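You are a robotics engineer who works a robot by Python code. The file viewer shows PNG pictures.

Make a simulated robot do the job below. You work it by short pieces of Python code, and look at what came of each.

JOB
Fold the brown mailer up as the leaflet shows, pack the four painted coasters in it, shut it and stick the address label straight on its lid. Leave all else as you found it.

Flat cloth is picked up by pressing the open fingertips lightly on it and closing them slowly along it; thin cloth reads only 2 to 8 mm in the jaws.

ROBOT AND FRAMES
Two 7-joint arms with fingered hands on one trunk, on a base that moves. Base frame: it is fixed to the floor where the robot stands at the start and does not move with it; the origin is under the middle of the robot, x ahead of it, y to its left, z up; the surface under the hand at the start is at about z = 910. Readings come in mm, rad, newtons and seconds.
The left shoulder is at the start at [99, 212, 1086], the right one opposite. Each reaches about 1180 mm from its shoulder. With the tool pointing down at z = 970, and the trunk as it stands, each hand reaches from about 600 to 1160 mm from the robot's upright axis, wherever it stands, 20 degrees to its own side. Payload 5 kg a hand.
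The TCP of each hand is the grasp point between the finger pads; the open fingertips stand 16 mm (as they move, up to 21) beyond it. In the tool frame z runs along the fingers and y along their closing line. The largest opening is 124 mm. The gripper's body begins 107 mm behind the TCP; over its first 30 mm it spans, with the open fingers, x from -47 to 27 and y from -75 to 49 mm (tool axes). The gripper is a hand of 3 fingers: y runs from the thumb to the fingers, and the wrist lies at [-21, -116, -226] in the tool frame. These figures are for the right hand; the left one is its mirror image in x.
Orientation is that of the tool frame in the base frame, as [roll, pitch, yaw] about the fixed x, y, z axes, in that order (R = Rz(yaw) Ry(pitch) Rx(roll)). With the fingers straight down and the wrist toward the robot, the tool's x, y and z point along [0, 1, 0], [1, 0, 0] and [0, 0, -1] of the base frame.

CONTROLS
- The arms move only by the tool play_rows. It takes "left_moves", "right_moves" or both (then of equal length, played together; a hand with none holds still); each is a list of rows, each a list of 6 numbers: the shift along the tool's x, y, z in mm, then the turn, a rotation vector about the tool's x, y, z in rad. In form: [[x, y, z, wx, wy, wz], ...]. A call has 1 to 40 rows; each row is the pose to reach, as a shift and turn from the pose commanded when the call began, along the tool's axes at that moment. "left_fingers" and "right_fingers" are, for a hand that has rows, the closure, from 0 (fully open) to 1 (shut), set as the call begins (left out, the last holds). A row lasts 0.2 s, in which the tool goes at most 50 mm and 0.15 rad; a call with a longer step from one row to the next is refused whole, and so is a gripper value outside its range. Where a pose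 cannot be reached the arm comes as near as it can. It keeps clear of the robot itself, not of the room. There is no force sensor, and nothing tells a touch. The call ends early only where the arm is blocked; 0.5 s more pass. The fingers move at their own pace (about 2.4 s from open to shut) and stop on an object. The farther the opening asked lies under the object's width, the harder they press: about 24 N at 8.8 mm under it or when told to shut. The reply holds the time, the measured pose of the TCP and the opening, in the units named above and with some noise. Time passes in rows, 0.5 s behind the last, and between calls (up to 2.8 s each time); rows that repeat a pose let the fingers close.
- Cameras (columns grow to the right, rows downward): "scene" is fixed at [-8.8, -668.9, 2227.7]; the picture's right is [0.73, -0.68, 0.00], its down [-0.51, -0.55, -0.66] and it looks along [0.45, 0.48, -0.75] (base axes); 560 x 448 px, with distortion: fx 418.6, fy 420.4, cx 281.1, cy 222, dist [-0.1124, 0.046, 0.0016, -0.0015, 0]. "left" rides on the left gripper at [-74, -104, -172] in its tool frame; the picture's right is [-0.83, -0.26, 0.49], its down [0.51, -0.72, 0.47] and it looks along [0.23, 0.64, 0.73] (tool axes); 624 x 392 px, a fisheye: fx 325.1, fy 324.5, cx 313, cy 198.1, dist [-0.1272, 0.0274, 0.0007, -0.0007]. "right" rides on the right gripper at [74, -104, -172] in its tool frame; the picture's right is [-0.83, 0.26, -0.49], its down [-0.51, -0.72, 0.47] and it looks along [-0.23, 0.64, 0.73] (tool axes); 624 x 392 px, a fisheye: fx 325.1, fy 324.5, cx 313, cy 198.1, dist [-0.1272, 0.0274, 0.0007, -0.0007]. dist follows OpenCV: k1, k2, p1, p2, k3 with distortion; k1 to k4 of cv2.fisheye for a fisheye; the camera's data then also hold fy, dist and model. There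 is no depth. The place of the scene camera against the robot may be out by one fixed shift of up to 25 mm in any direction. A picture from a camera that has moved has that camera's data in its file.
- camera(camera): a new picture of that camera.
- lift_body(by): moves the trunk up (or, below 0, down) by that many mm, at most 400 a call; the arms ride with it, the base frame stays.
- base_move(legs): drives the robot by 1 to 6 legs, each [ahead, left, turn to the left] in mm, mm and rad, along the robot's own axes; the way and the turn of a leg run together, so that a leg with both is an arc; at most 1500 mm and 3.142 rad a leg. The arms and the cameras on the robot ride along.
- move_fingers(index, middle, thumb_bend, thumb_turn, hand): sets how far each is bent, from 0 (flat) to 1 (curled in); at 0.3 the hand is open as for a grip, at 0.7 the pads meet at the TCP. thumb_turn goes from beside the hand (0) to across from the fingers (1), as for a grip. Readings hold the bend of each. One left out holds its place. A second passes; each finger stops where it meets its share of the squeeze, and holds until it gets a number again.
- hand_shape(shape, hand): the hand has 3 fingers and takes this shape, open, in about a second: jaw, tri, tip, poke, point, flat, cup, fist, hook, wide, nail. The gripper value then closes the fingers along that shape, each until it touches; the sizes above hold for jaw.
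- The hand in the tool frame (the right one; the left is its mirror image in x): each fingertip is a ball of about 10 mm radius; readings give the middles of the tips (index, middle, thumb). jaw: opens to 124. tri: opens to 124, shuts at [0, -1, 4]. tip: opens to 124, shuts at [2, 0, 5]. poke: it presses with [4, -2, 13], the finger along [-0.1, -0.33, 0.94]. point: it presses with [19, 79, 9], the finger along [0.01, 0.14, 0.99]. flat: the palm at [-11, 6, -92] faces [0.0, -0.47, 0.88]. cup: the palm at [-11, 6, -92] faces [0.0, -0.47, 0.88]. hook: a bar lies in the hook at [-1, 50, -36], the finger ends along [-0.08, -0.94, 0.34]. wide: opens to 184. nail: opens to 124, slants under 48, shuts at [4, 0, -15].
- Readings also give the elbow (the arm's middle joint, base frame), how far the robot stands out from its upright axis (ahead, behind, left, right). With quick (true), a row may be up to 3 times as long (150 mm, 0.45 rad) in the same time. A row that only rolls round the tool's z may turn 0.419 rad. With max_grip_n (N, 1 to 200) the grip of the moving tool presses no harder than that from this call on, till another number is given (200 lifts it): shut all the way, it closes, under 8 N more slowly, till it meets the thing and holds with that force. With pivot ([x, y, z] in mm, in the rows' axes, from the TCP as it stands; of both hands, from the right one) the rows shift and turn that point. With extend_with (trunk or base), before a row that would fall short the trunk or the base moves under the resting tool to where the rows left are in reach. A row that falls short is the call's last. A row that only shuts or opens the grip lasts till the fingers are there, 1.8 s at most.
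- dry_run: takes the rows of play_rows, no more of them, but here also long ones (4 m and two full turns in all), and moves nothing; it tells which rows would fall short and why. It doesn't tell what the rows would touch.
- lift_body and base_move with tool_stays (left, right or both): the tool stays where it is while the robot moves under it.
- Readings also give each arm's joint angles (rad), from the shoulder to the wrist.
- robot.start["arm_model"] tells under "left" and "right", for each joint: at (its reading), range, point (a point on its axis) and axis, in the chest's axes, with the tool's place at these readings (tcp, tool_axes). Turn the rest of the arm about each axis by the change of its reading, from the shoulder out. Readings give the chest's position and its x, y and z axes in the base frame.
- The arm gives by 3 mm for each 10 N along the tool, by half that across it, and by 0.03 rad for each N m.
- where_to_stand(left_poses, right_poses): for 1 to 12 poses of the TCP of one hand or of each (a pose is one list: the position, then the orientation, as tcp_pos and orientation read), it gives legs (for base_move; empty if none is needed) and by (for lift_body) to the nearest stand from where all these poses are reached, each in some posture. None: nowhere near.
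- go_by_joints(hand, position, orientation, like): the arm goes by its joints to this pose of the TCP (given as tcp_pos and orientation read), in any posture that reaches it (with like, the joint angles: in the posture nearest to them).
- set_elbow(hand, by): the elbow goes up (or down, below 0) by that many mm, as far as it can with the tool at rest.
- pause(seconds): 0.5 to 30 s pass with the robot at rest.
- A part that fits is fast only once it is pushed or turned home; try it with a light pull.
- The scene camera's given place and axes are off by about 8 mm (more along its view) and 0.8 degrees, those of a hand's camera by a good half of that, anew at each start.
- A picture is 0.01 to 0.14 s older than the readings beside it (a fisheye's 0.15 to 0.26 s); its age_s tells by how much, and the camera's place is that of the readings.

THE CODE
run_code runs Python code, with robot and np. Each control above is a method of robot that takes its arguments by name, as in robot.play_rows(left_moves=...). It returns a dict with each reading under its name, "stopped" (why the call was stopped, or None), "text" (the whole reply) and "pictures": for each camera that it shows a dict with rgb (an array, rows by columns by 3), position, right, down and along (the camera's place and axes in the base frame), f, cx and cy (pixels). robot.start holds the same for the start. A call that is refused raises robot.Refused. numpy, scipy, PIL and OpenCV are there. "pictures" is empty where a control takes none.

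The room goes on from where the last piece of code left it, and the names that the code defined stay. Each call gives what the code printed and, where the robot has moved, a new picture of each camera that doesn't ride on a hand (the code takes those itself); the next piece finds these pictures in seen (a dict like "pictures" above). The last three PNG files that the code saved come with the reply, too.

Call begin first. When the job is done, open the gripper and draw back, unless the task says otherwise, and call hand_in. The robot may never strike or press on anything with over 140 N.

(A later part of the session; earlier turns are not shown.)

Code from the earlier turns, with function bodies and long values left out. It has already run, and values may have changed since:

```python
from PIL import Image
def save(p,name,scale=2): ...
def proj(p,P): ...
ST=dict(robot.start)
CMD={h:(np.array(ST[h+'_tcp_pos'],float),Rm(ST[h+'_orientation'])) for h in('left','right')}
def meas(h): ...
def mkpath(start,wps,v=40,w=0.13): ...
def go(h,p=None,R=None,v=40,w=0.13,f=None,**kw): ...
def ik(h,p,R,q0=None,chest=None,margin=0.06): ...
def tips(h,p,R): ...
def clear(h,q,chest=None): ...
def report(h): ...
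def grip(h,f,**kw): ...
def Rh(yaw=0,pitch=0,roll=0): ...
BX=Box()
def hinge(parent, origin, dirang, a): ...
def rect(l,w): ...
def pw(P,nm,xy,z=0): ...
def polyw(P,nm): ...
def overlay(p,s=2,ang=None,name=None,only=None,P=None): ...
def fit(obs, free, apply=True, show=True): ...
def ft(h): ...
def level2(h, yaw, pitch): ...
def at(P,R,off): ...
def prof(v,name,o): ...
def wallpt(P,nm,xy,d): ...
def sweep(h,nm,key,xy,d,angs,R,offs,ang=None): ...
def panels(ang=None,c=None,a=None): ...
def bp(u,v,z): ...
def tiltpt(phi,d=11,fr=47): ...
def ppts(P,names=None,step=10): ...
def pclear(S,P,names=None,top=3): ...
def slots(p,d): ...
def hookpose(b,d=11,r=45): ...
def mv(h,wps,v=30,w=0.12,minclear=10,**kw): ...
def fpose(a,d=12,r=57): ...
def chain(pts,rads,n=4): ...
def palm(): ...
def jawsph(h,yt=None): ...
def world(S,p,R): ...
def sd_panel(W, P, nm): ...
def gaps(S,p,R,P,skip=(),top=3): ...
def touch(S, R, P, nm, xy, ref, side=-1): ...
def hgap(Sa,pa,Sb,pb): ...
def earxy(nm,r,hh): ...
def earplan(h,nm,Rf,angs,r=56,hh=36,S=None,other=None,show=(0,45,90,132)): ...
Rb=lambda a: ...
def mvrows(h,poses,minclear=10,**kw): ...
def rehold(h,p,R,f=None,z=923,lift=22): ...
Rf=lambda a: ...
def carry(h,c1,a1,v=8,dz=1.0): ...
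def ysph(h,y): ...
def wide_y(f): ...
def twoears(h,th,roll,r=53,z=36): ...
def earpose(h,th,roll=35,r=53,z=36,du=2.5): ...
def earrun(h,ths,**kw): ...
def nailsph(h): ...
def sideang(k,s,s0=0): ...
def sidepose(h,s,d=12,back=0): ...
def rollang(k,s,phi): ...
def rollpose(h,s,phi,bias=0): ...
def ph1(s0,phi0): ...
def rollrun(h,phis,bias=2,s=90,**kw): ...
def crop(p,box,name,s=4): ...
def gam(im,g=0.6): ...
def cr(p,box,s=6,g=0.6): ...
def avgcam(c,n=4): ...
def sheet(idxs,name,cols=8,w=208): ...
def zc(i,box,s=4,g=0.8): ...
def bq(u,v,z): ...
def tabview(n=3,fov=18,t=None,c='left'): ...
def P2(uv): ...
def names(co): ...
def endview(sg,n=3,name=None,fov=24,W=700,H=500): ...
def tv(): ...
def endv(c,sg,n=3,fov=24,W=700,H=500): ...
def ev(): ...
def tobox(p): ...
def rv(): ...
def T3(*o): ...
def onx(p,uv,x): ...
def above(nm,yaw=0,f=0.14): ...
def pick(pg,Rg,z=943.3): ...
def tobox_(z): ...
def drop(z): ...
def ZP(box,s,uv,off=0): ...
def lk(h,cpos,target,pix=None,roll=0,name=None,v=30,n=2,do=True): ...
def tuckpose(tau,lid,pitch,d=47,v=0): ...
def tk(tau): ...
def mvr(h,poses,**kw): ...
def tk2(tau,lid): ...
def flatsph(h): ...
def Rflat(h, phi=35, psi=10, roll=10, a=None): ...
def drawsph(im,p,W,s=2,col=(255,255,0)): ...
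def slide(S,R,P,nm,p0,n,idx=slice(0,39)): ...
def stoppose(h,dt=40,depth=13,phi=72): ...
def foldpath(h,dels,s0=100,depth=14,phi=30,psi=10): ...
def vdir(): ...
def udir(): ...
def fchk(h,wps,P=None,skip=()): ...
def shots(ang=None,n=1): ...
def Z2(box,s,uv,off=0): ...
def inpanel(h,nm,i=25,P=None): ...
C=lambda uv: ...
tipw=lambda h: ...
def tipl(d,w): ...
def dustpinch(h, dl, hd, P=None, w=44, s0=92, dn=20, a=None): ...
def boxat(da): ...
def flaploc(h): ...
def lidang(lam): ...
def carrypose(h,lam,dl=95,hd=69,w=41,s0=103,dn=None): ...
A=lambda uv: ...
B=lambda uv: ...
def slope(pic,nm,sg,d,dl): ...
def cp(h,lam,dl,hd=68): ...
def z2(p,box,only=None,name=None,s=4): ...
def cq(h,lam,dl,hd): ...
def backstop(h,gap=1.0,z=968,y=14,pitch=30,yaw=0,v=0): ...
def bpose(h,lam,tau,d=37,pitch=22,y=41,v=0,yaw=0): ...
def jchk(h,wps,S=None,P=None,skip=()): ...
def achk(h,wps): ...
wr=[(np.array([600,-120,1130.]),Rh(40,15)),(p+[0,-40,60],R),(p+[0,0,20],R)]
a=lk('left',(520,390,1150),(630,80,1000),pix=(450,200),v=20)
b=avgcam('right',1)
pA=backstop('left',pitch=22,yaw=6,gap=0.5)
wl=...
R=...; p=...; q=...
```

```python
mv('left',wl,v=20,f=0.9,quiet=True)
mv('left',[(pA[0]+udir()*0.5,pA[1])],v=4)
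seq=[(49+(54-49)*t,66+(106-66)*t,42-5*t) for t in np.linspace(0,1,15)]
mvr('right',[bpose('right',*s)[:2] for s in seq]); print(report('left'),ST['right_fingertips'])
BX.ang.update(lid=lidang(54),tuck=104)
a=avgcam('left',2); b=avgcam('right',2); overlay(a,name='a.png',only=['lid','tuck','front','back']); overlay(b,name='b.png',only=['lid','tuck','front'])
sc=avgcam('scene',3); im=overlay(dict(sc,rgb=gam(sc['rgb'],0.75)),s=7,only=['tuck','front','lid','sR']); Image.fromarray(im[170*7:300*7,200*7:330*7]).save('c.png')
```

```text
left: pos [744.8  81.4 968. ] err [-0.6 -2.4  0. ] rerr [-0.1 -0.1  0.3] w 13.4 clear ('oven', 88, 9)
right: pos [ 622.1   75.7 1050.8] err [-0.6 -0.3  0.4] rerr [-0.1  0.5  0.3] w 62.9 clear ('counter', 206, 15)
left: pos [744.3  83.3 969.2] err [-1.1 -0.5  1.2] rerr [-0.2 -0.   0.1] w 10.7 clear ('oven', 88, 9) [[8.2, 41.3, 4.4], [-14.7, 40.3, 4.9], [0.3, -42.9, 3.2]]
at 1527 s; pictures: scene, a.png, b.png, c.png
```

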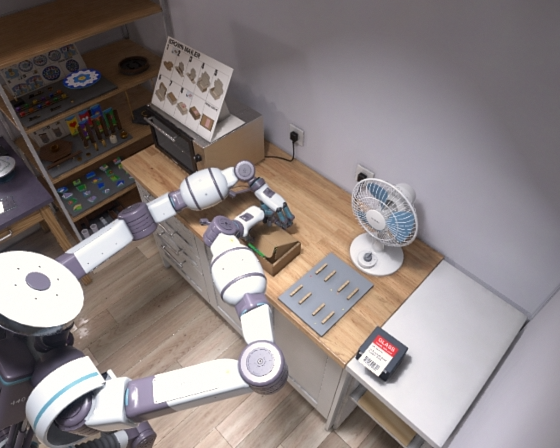

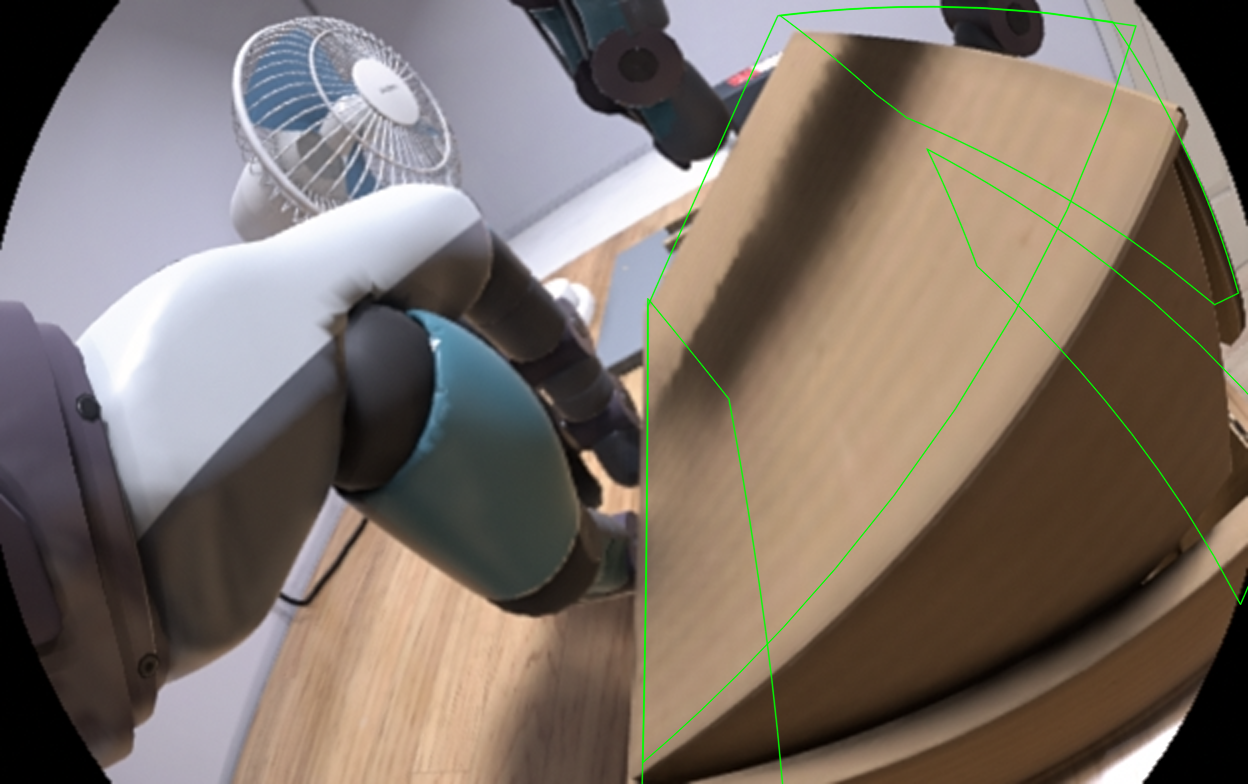

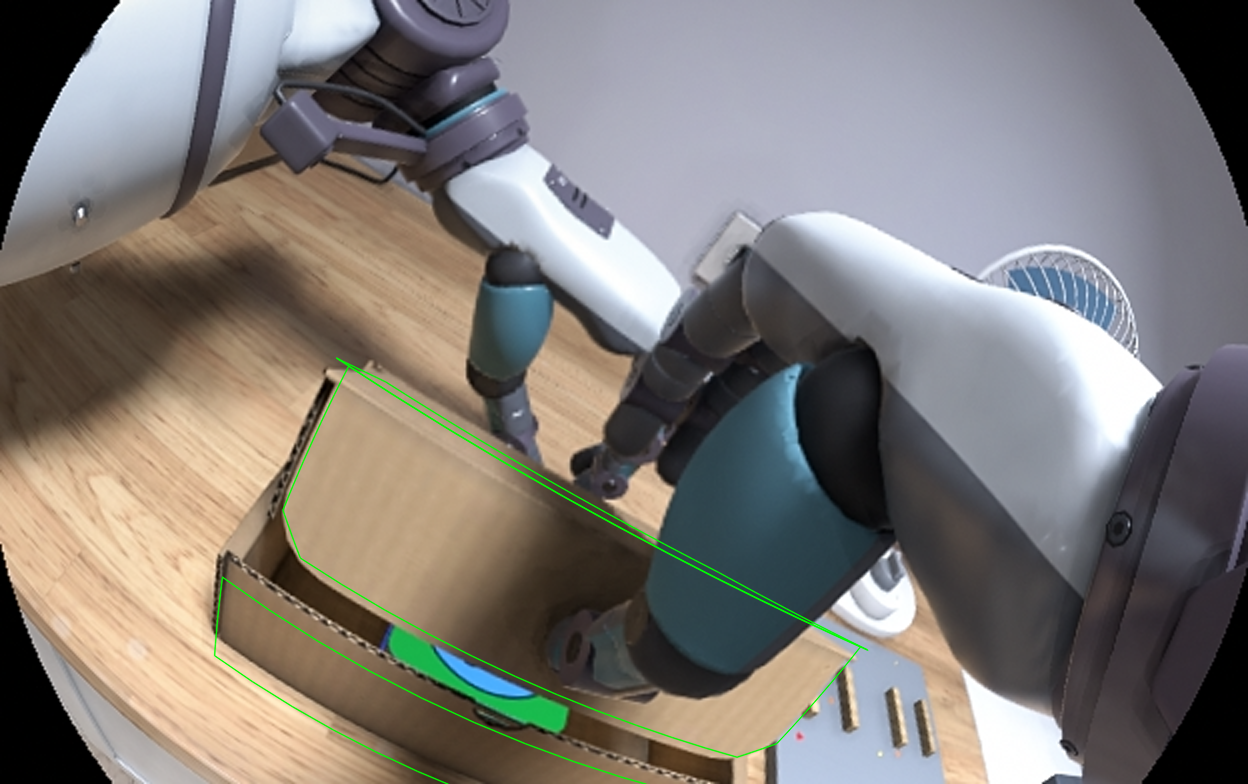

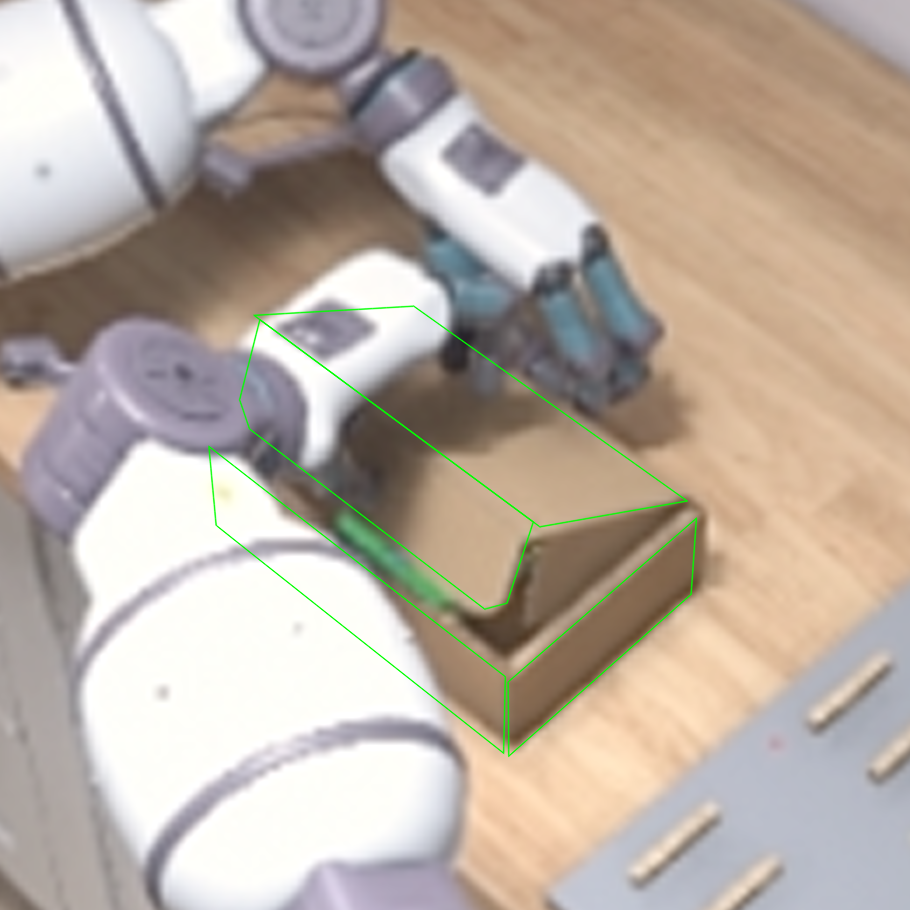

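```python
C=lambda uv:Z2((200,170),7,uv)
obs=[(b,'front',(67.5,-112.2),(226,554)),(b,'lid',(144.5,104),(328,371)),(b,'tuck',(64,88),(303,563)),(b,'tuck',(64,-88),(740,757)),(b,'front',(67.5,0),(505,708)),
(a,'lid',(144.5,104),(1183,110)),(a,'lid',(144.5,-104),(795,35)),(a,'lid',(0,104),(635,778)),(a,'dustL',(60,-117),(1230,470)),
(sc,'front',(67.5,112.2),C((508,668))),(sc,'lid',(144.5,-104),C((535,542))),(sc,'tuck',(64,-88),C((483,612)))]
d=fit(obs,['x','y','a','back','lid','tuck'])
P=panels(); print('lam',BX.ang['back']-90+BX.ang['lid'],'tip',tobox(pw(P,'tuck',(64,0),-1.5)).round(1),'rim inner',tobox(pw(P,'front',(67.5,0),1.5)).round(1),'T',tobox(pw(P,'tuck',(0,0))).round(1))
def inp(h,nm,i,S=None):
    T=panels()[nm][0]; S=jawsph(h) if S is None else S; return ((world(S,*meas(h))[i,:3]-T[:3,3])@T[:3,:3]).round(1)
print(inp('right','tuck',38),gaps(jawsph('right'),*meas('right'),P),gaps(jawsph('left'),*meas('left'),P))
overlay(a,name='a.png',only=['lid','tuck','front','back']); overlay(b,name='b.png',only=['lid','tuck','front'])
```

```text
{'x': 655.7, 'y': 81.1, 'a': 3.7, 'back': 89.9, 'lid': 58.9, 'tuck': 105.3} res [  0.8  -0.   -6.    4.8  -5.3  -0.1 -14.4  -0.4  -3.8   0.4  -0.1  -1.   -0.2  -0.8  -7.4   0.1  -4.3  -3.7   0.9  -1.   -0.3  -0.7   0.6   0.3]
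lam 58.83055329270851 tip [-68.5   0.  992.1] rim inner [-70.6   0.  978.4] T [ -49.5    0.  1053.3]
[ 25.7  -3.4 -17.2] [(5, 'tuck', 38), (17, 'lid', 36), (43, 'front', 38)] [(-5, 'back', 10), (-5, 'lid', 10), (39, 'base', 38)]
at 1527 s; pictures: a.png, b.png
```

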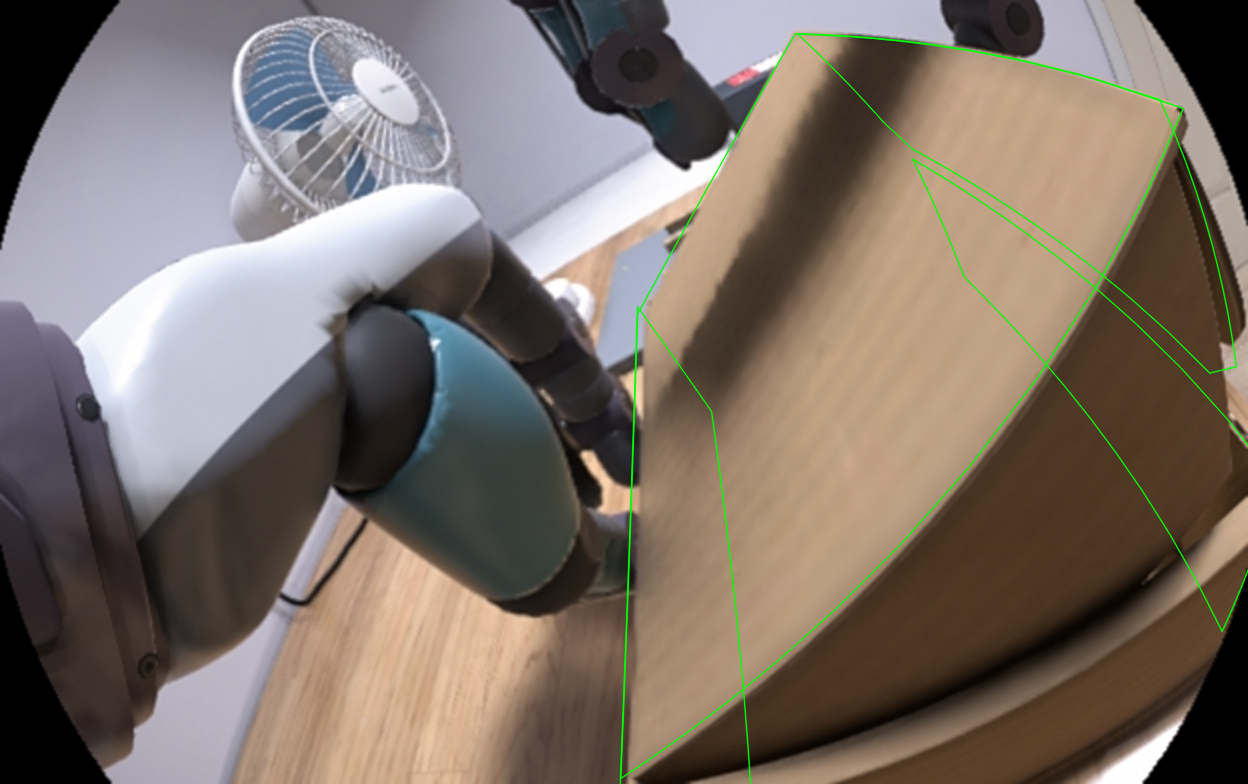

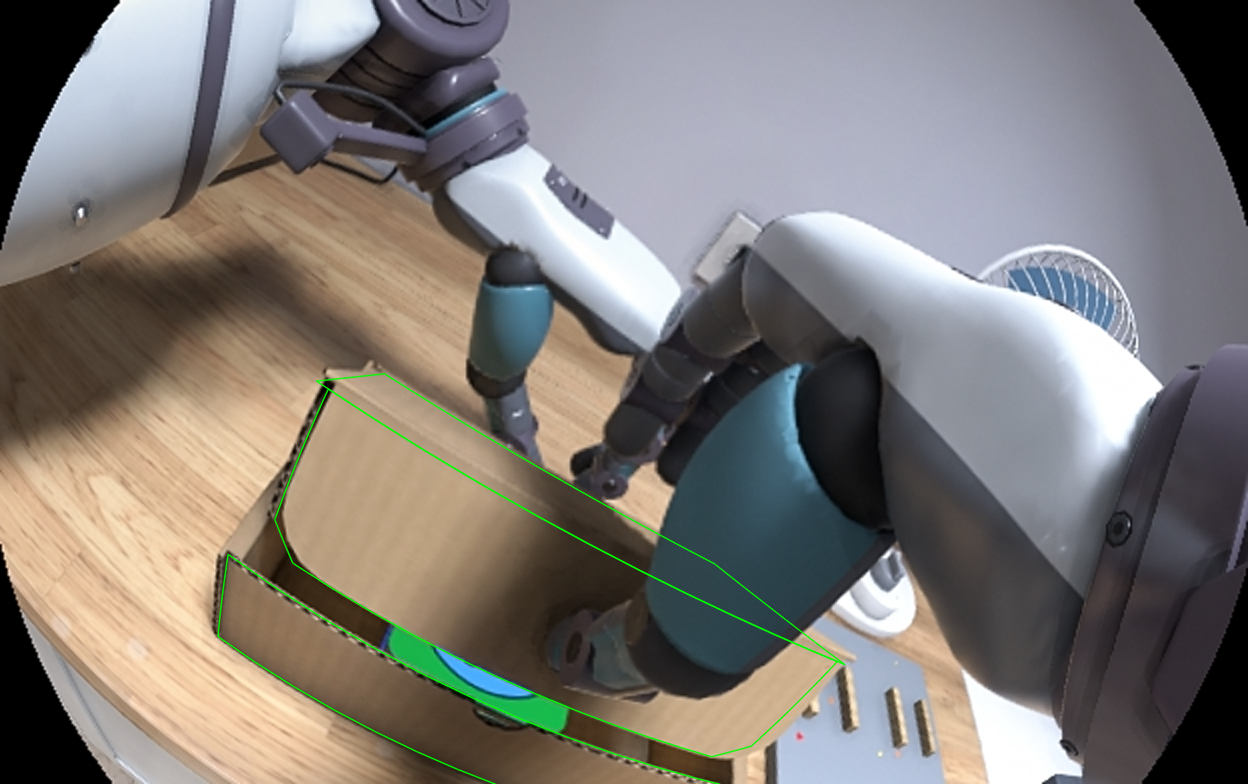

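```python
Image.fromarray(zc(a,(520,30,624,280),5,0.55)).save('a.png')
obs2=obs+[(a,'tuck',(64,88),(1232,343)),(a,'tuck',(64,88),(1232,343))]
d=fit(obs2,['x','y','a','back','lid','tuck'])
def lidrep():
    P=panels(); print('lam',round(BX.ang['back']-90+BX.ang['lid'],1),'tip',tobox(pw(P,'tuck',(64,0),-1.5)).round(1),'rim inner',tobox(pw(P,'front',(67.5,0),1.5)).round(1),'T',tobox(pw(P,'tuck',(0,0))).round(1),'thumb',inp('right','tuck',38))
lidrep()
for t in (90,94,98,102): print(t,gaps(jawsph('right'),*meas('right'),panels({'tuck':t}),top=1),proj(a,pw(panels({'tuck':t}),'tuck',(64,88)))*2,proj(a,pw(panels({'tuck':t}),'tuck',(52,99.5)))*2)
```

```text
{'x': 655.3, 'y': 81.9, 'a': 3.6, 'back': 89.3, 'lid': 59.2, 'tuck': 97.8} res [ -0.2  -0.6  -6.    2.2  -9.7   3.2 -12.2   4.9  -5.    0.2  -0.7  -2.4  -1.3  -1.2  -8.6   1.8  -3.7  -3.    0.7  -1.   -0.3  -1.1  -1.    0.7  -0.7   0.4
  -0.7   0.4]
lam 58.4 tip [-75.4   0.  996.1] rim inner [-70.6  -0.  978.4] T [ -48.3    0.  1054.1] thumb [ 29.   -4.4 -14. ]
90 [(-2, 'tuck', 38)] [[1248.612  310.206]] [[1270.739  308.682]]
94 [(0, 'tuck', 38)] [[1239.572  327.398]] [[1262.727  324.617]]
98 [(2, 'tuck', 38)] [[1229.715  343.93 ]] [[1254.037  339.94 ]]
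102 [(4, 'tuck', 38)] [[1219.058  359.768]] [[1244.686  354.617]]
at 1527 s; pictures: a.png
```

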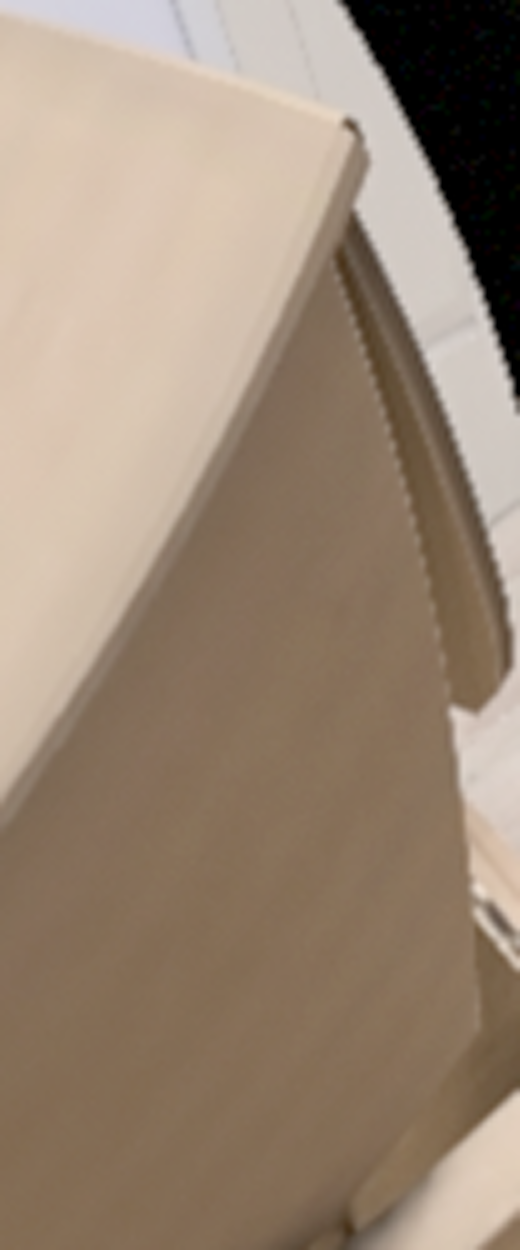

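```python
def thumbc(lam,tau,d): return pw(panels({'lid':lidang(lam),'tuck':tau}),'tuck',(d,0),-12)
pB,RB=CMD['right']; c0_=thumbc(58.4,96,29)
mvr('right',[(pB+thumbc(58.4,t,29+(t-96)*0.0)-c0_,RB) for t in (99,102,105,108,110)])
BX.ang['tuck']=108
a=avgcam('left',2); b=avgcam('right',2); overlay(b,name='b.png',only=['lid','tuck','front'])
im=overlay(dict(a,rgb=gam(a['rgb'],0.55)),s=5,only=['tuck','front','lid']); Image.fromarray(np.hstack([zc(a,(520,30,624,280),5,0.55),im[150:1400,2600:3120]])).save('a.png')
sc=avgcam('scene',3); im=overlay(dict(sc,rgb=gam(sc['rgb'],0.75)),s=10,only=['tuck','front','lid','sR']); Image.fromarray(np.hstack([zc(sc,(245,230,305,290),10,0.7),im[2300:2900,2450:3050]])).save('c.png'); lidrep()
```

```text
right: pos [ 627.3   76.2 1047.6] err [-1.2 -0.2  2.3] rerr [-0.1  0.5  0.2] w 61.7 clear ('counter', 203, 15)
lam 58.4 tip [-64.7  -0.  992.3] rim inner [-70.6  -0.  978.4] T [ -48.3    0.  1054.1] thumb [ 27.1  -4.1 -11.8]
at 1529 s; pictures: scene, b.png, a.png, c.png
```

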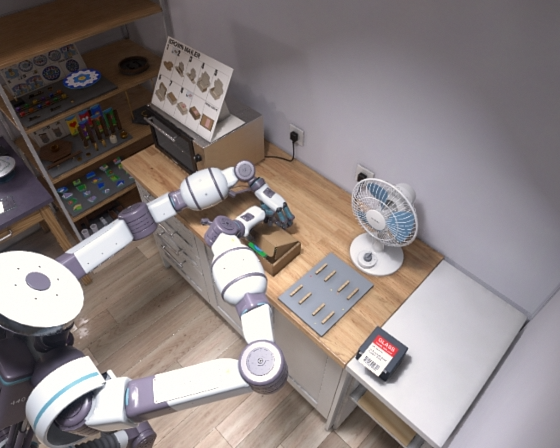

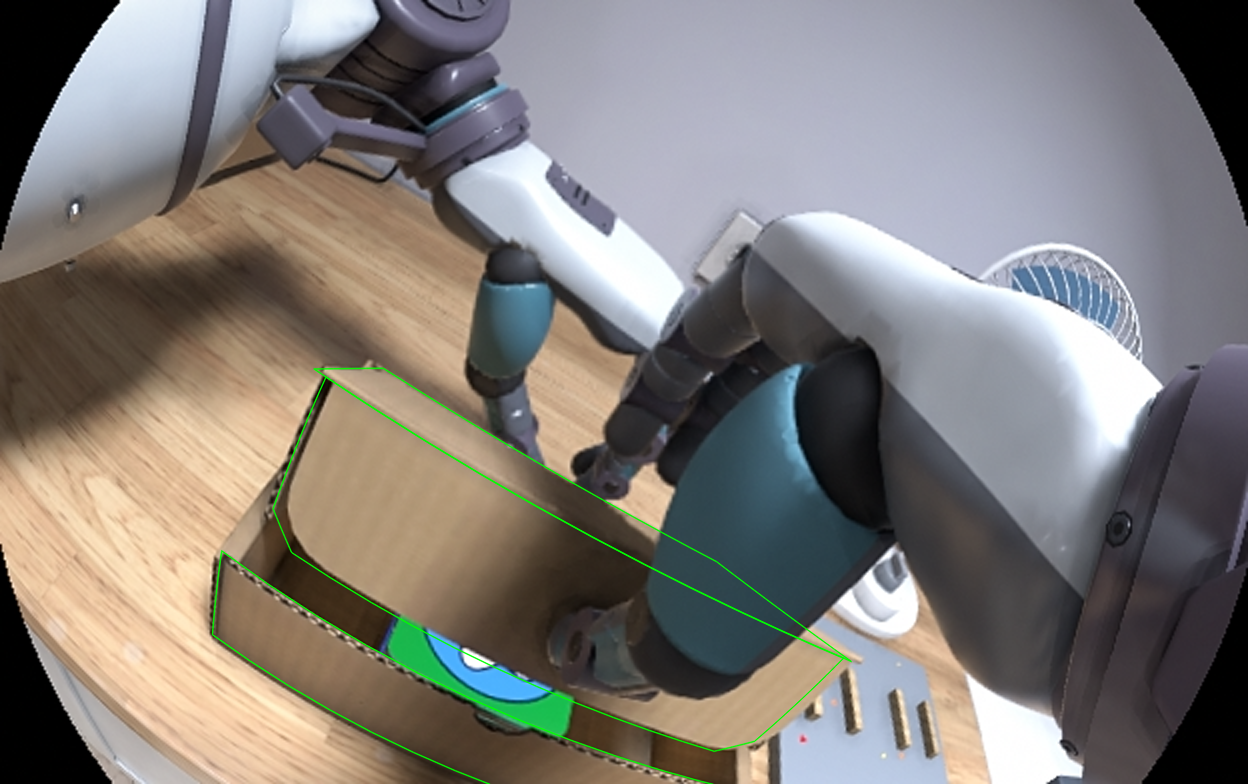

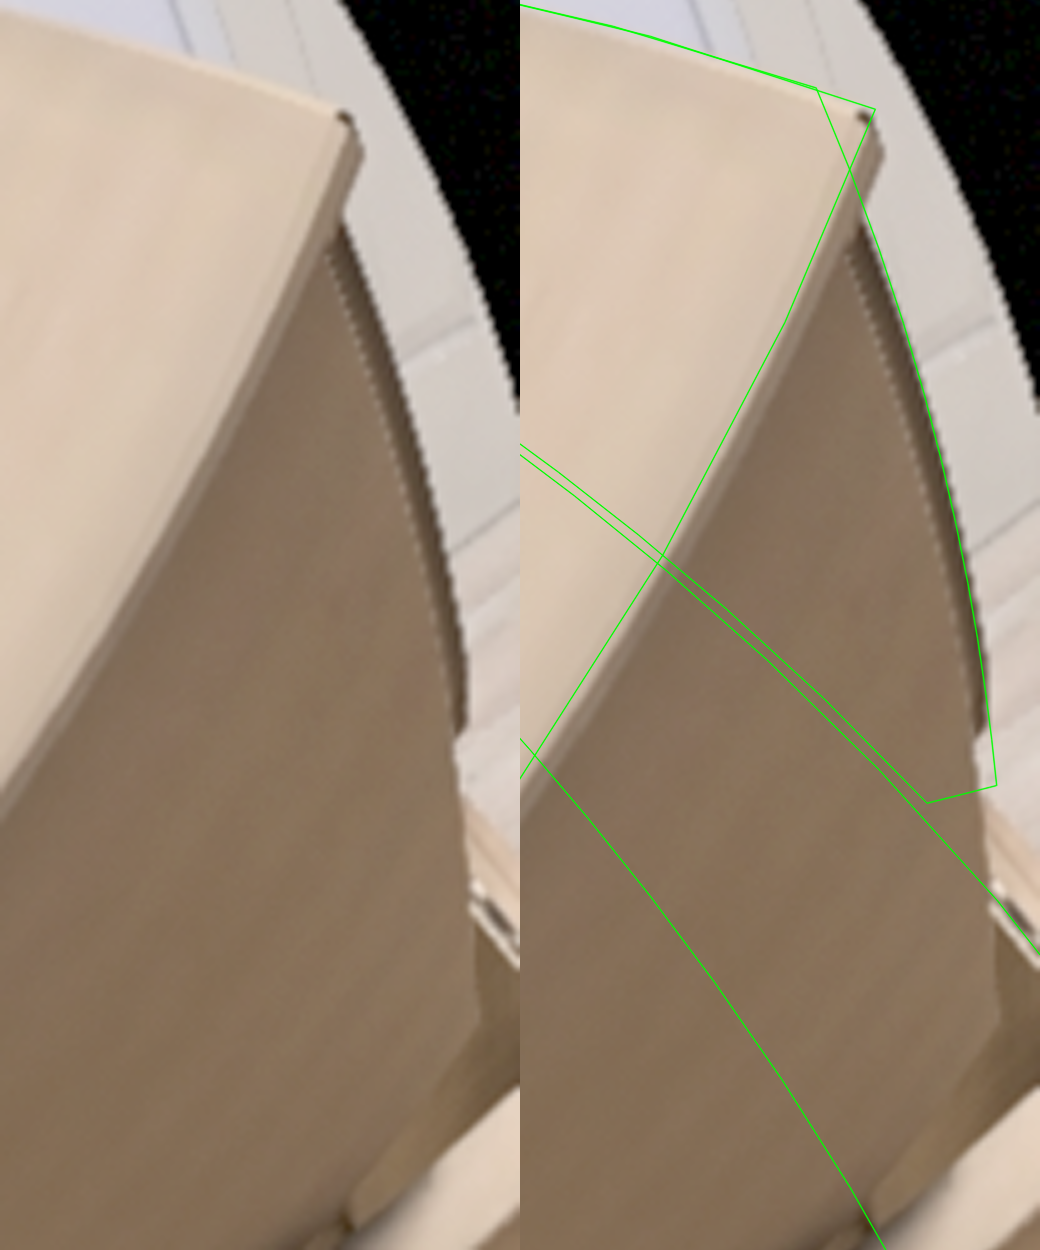

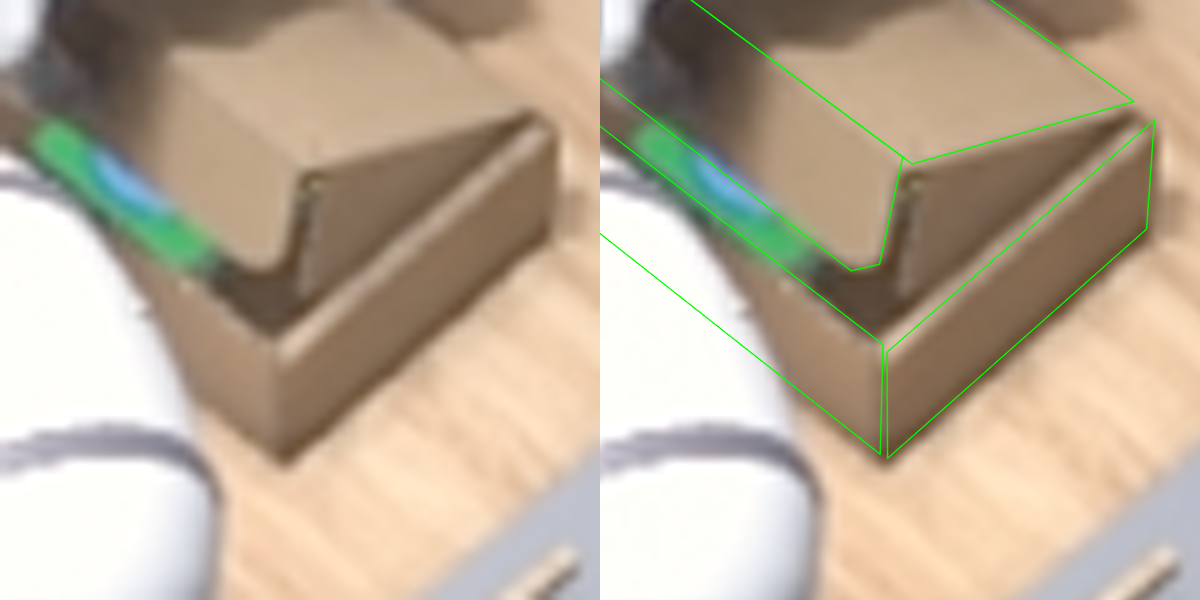

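```python
pB,RB=CMD['right']; c0_=thumbc(58.4,108,28)
mvr('right',[(pB+thumbc(l_,108,28)-c0_,RB) for l_ in np.arange(59.5,70.6,1.1)])
BX.ang['lid']=lidang(69.5)
a=avgcam('left',2); b=avgcam('right',2); overlay(b,name='b.png',only=['lid','tuck','front']); overlay(dict(a,rgb=gam(a['rgb'],0.7)),name='a.png',only=['lid','tuck','front'])
sc=avgcam('scene',3); im=overlay(dict(sc,rgb=gam(sc['rgb'],0.75)),s=10,only=['tuck','front','lid','sR']); Image.fromarray(np.hstack([zc(sc,(245,230,305,290),10,0.7),im[2300:2900,2450:3050]])).save('c.png'); lidrep()
print(gaps(jawsph('right'),*meas('right'),panels()))
```

```text
right: pos [ 618.5   75.4 1013. ] err [-2.4 -0.5 -1.6] rerr [-0.1  0.5  0.2] w 62.0 clear ('counter', 169, 15)
lam 69.5 tip [-64.8  -0.  965.2] rim inner [-70.6  -0.  978.4] T [ -60.5    0.  1029.1] thumb [ 33.7  -4.3 -13.1]
[(1, 'tuck', 38), (5, 'lid', 25), (6, 'front', 38)]
at 1531 s; pictures: scene, b.png, a.png, c.png
```

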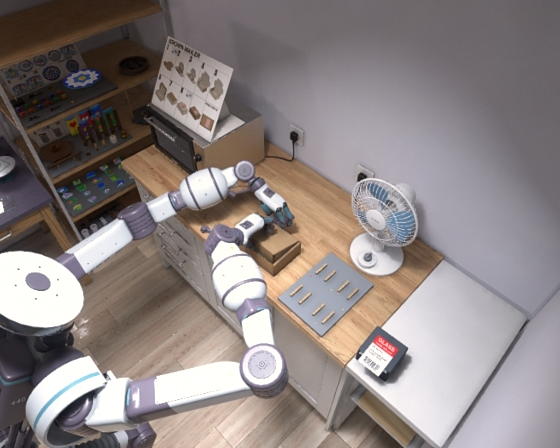

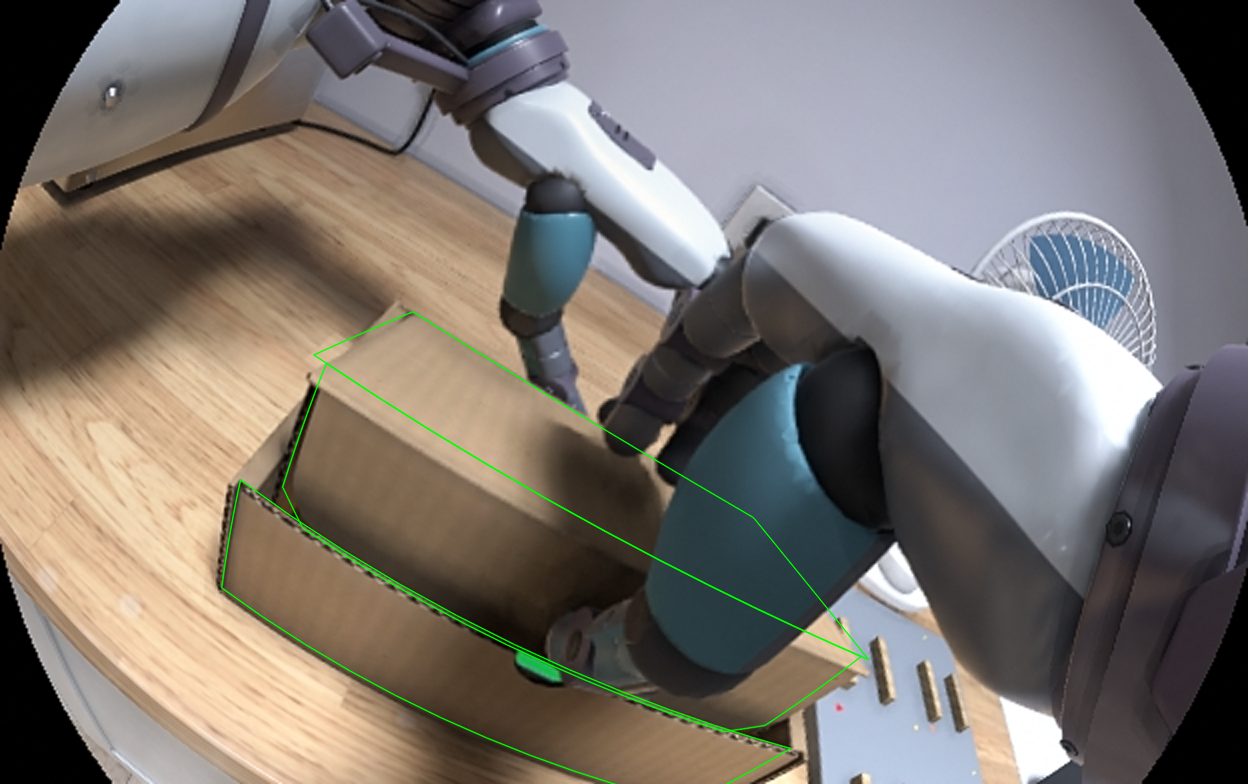

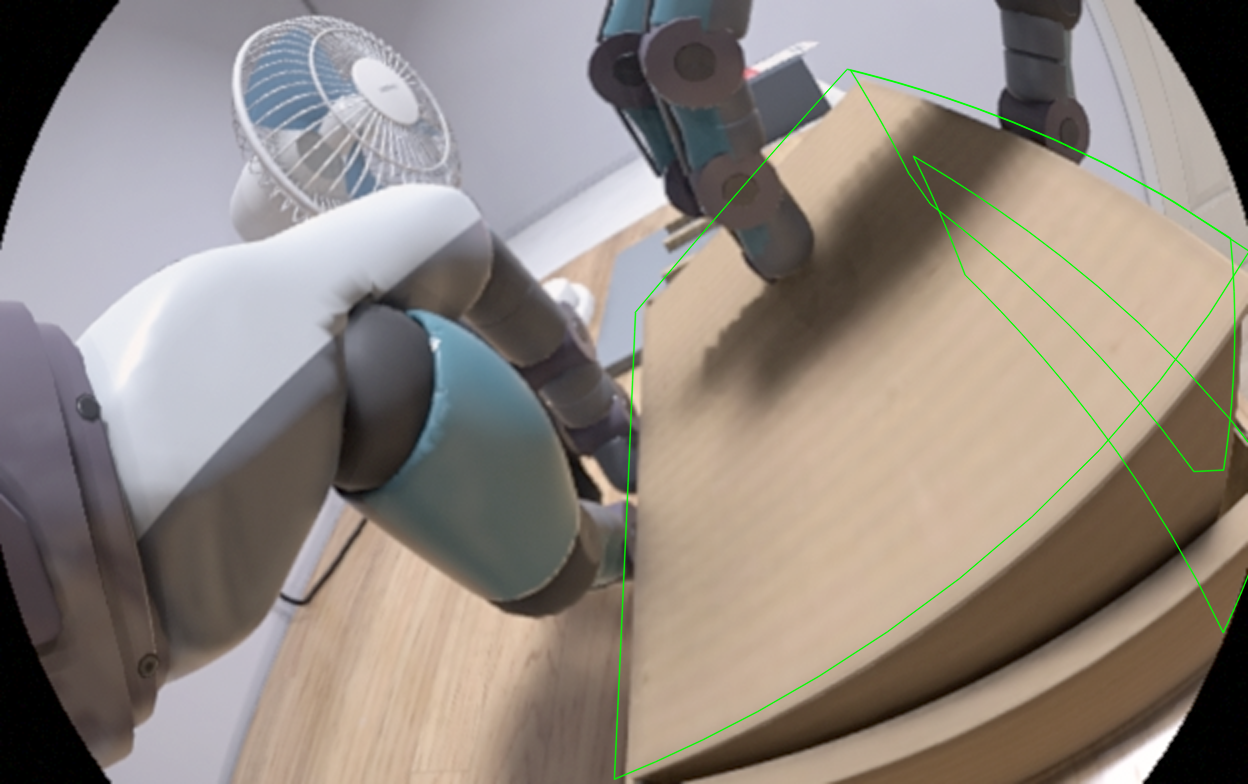

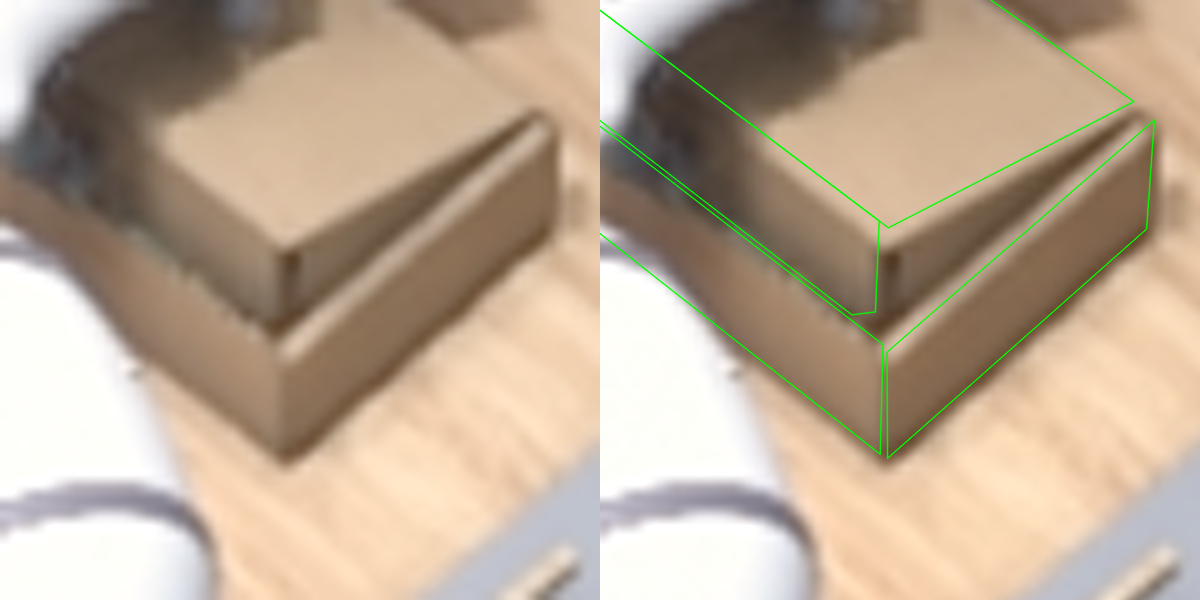

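```python
BX.ang['lid']=lidang(72.5); BX.ang['tuck']=103
S=jawsph('right'); ftc=(S[12,:3]+S[25,:3])/2
def fpose(lam,s,gap,pitch,v=0):
    R=Rh(BX.a,pitch); P=panels({'lid':lidang(lam)}); return pw(P,'lid',(s,v),-(12+gap))-R@ftc,R
pB,RB=CMD['right']
w1=[(pB-udir()*14+[0,0,2],RB),fpose(72.5,100,6,8),fpose(72.5,112,4,-10)]
P=panels()
for p,R in mkpath(CMD['right'],w1,6,0.06): print(gaps(S,p,R,P),hgap(S,(p,R),jawsph('left'),meas('left')))
print(achk('right',w1+[fpose(90,112,-2,-10)]))
```

```text
[(0, 'tuck', 38), (8, 'front', 38), (11, 'lid', 35)] 55
[(5, 'tuck', 38), (10, 'front', 38), (10, 'lid', 25)] 59
[(9, 'lid', 25), (10, 'tuck', 38), (13, 'front', 38)] 64
[(9, 'lid', 25), (12, 'tuck', 38), (17, 'front', 38)] 62
[(8, 'lid', 25), (15, 'tuck', 38), (21, 'front', 38)] 61
[(7, 'lid', 25), (17, 'tuck', 38), (26, 'front', 38)] 59
[(7, 'lid', 25), (19, 'tuck', 38), (30, 'front', 38)] 58
[(6, 'lid', 25), (21, 'tuck', 38), (34, 'front', 38)] 56
[(5, 'lid', 25), (24, 'tuck', 38), (39, 'front', 38)] 55
[(5, 'lid', 25), (26, 'tuck', 38), (44, 'front', 38)] 55
[(5, 'lid', 25), (29, 'tuck', 38), (48, 'front', 38)] 54
[(5, 'lid', 25), (28, 'tuck', 25), (53, 'front', 38)] 53
[(4, 'lid', 25), (26, 'tuck', 25), (55, 'front', 25)] 53
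[(4, 'lid', 25), (24, 'tuck', 25), (54, 'front', 25)] 53
106
at 1531 s; pictures: none, as the robot has not moved
```

```python
mv('right',w1,v=5,w=0.06,quiet=True)
mvr('right',[fpose(l_,112,0,-10) for l_ in np.arange(73,89.1,1.0)])
BX.ang['lid']=lidang(89); BX.ang['tuck']=90
a=avgcam('left',2); b=avgcam('right',2); overlay(b,name='b.png',only=['lid','front']); overlay(dict(a,rgb=gam(a['rgb'],0.7)),name='a.png',only=['lid','front'])
sc=avgcam('scene',3); Image.fromarray(zc(sc,(215,200,315,290),10,0.7)).save('c.png'); print(ST['right_fingertips'],report('left'))
```

```text
right: pos [ 579.4   79.5 1005.7] err [ 0.4 -0.9  1.7] rerr [ 0.2 -0.2  0.1] w 61.3 clear ('counter', 179, 15)
[[8.0, 41.4, 6.0], [-15.8, 40.4, 4.9], [0.1, -41.2, 3.3]] left: pos [744.3  83.9 969.1] err [-1.1  0.1  1.1] rerr [-0.1 -0.1  0.3] w 12.8 clear ('oven', 89, 9)
at 1538 s; pictures: scene, b.png, a.png, c.png
```

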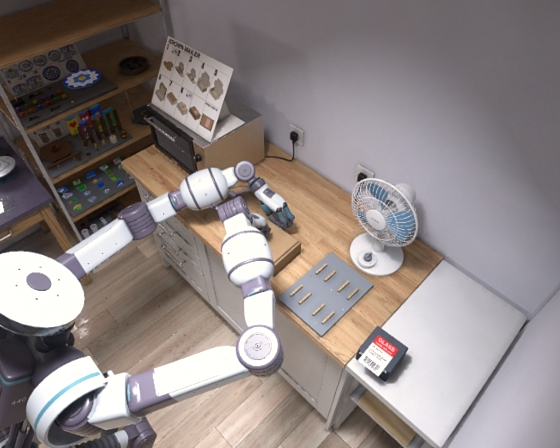

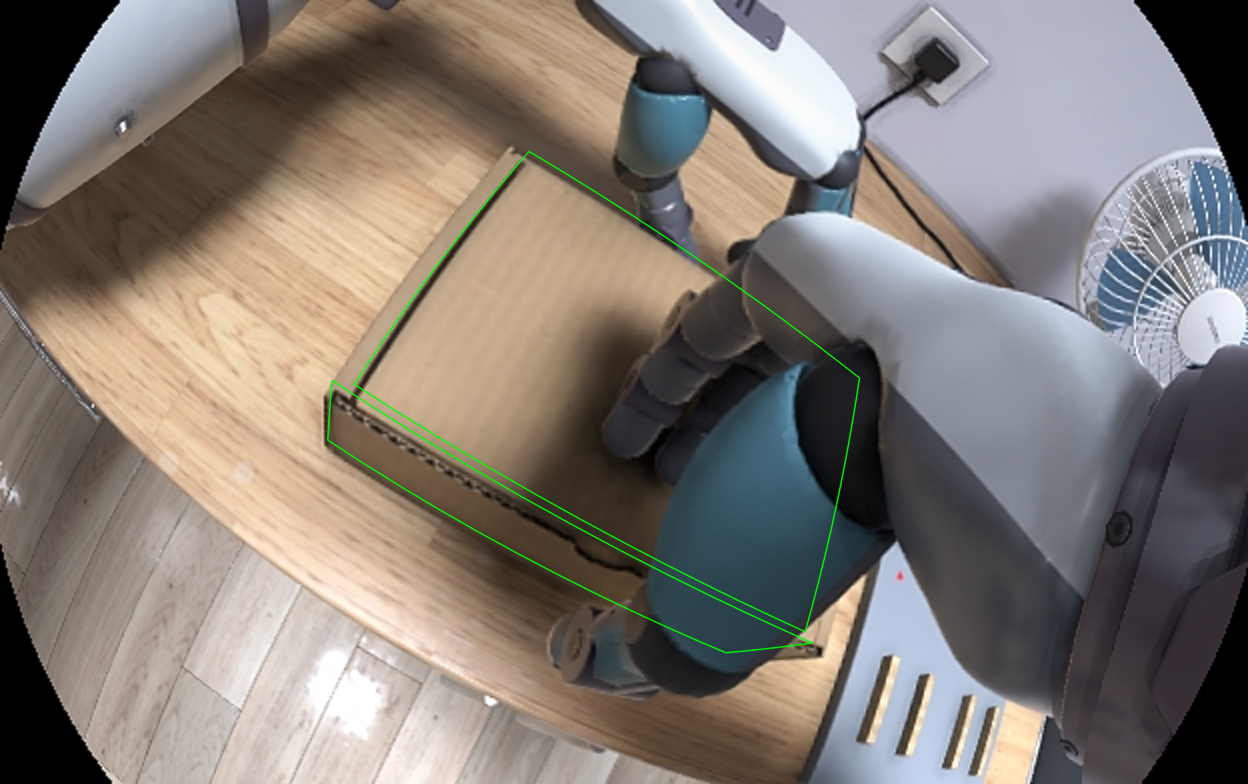

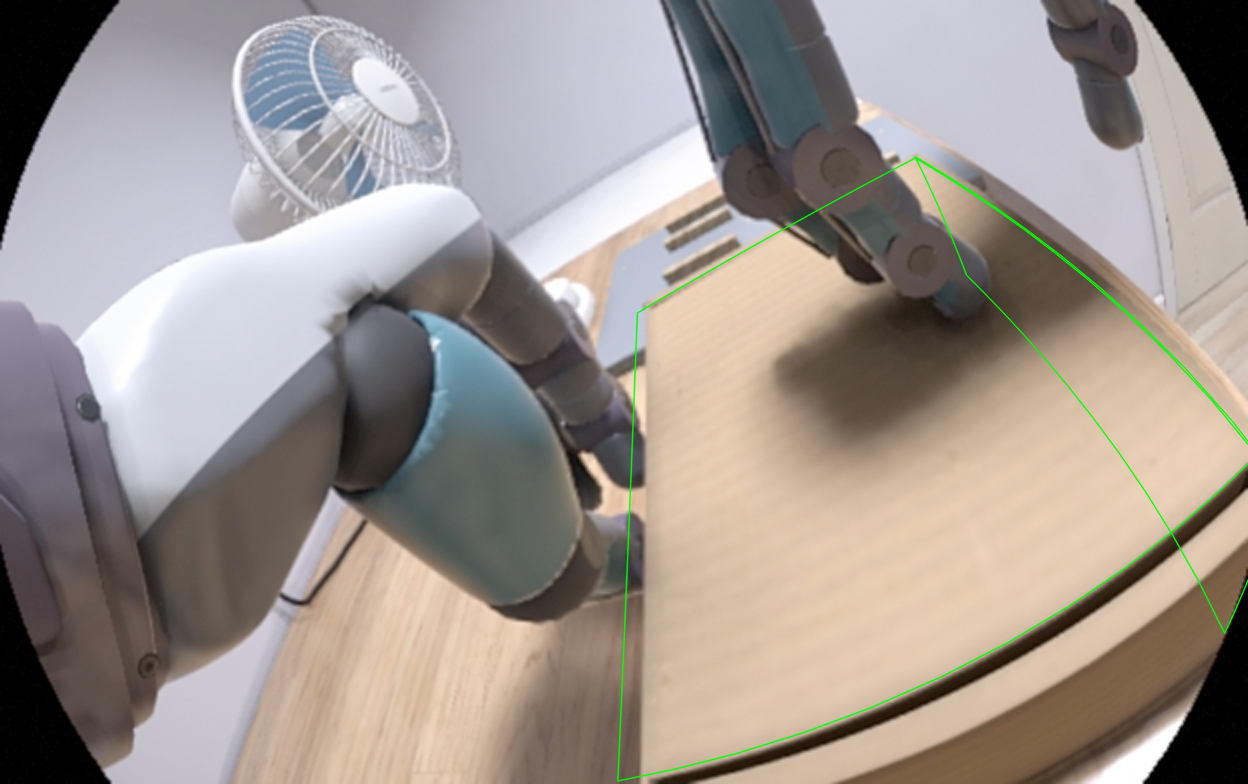

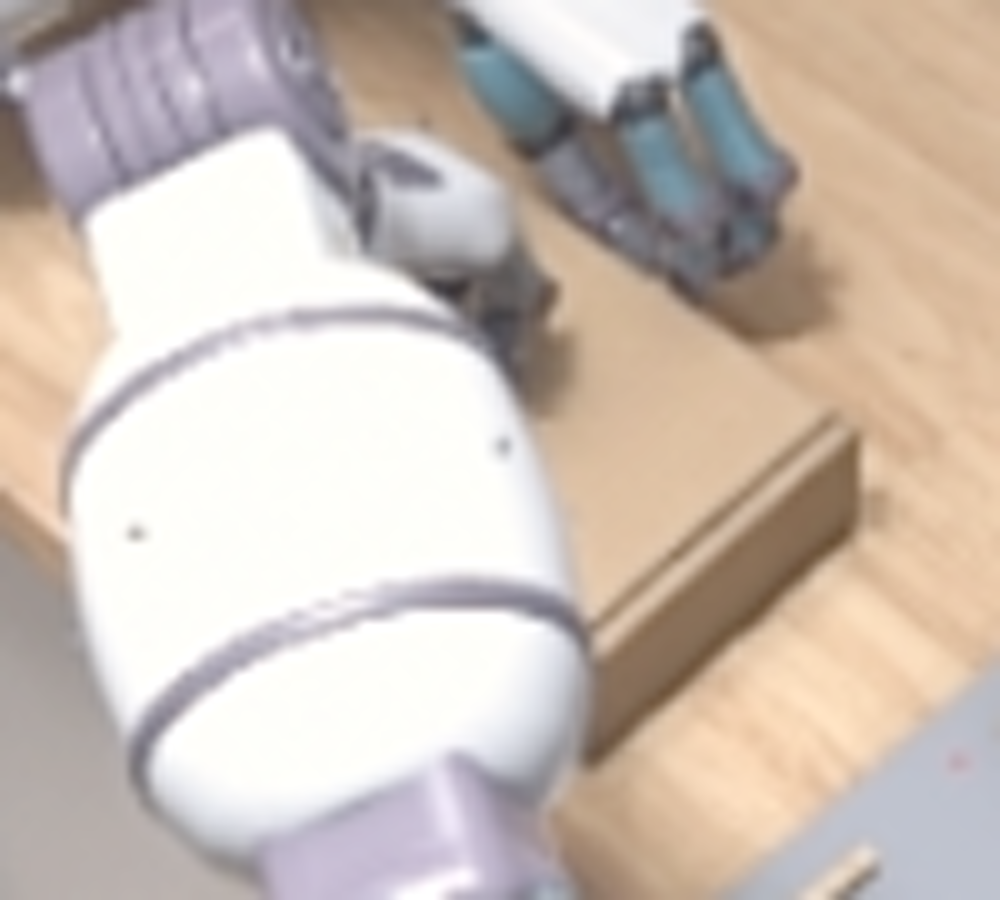

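```python
p,R=CMD['left']
wl=[(p+udir()*14,R),(p+np.array([16,25,62]),Rh(-70,15)),(np.array([735,185,1045.]),Rh(-55,15)),(np.array([655,235,1045.]),Rh(-45,22)),(np.array([560,260,1060.]),Rh(-40,30))]
print(achk('left',wl),min(hgap(jawsph('left'),pp_,jawsph('right'),meas('right')) for pp_ in mkpath(CMD['left'],wl,20,0.1)))
mv('left',wl[:1],v=5,quiet=True); mv('left',wl[1:],v=20,quiet=True)
pB,RB=CMD['right']
for dz in (2,4,6,8):
    go('right',pB-[0,0,dz],RB,v=1,quiet=True); print(dz,(meas('right')[0]-CMD['right'][0]).round(1),tips('right',*meas('right'))[:2,2].round(1))
a=lk('left',(420,330,1080),(640,90,960),pix=(450,200),v=20); save(dict(a,rgb=gam(a['rgb'],0.75)),'a.png')
```

```text
88 78
2 [ 1.2 -0.4  1.4] [990.7 990.6]
4 [ 1.3 -1.5 -0.2] [987.6 987. ]
6 [ 1.4 -1.9  1.4] [987.4 986.7]
8 [ 0.5 -1.5  4.8] [989.5 988.3]
look left [584. 269. 955.] z [ 0.28 -0.66 -0.7 ] ik 0.0 [ 1.59  1.04 -0.95  1.94  1.02 -0.54  1.  ] ('counter', 76, 15) [(52, 'sL', 12), (54, 'rL', 12), (56, 'eFL', 12)]
at 1549 s; pictures: scene, a.png
```

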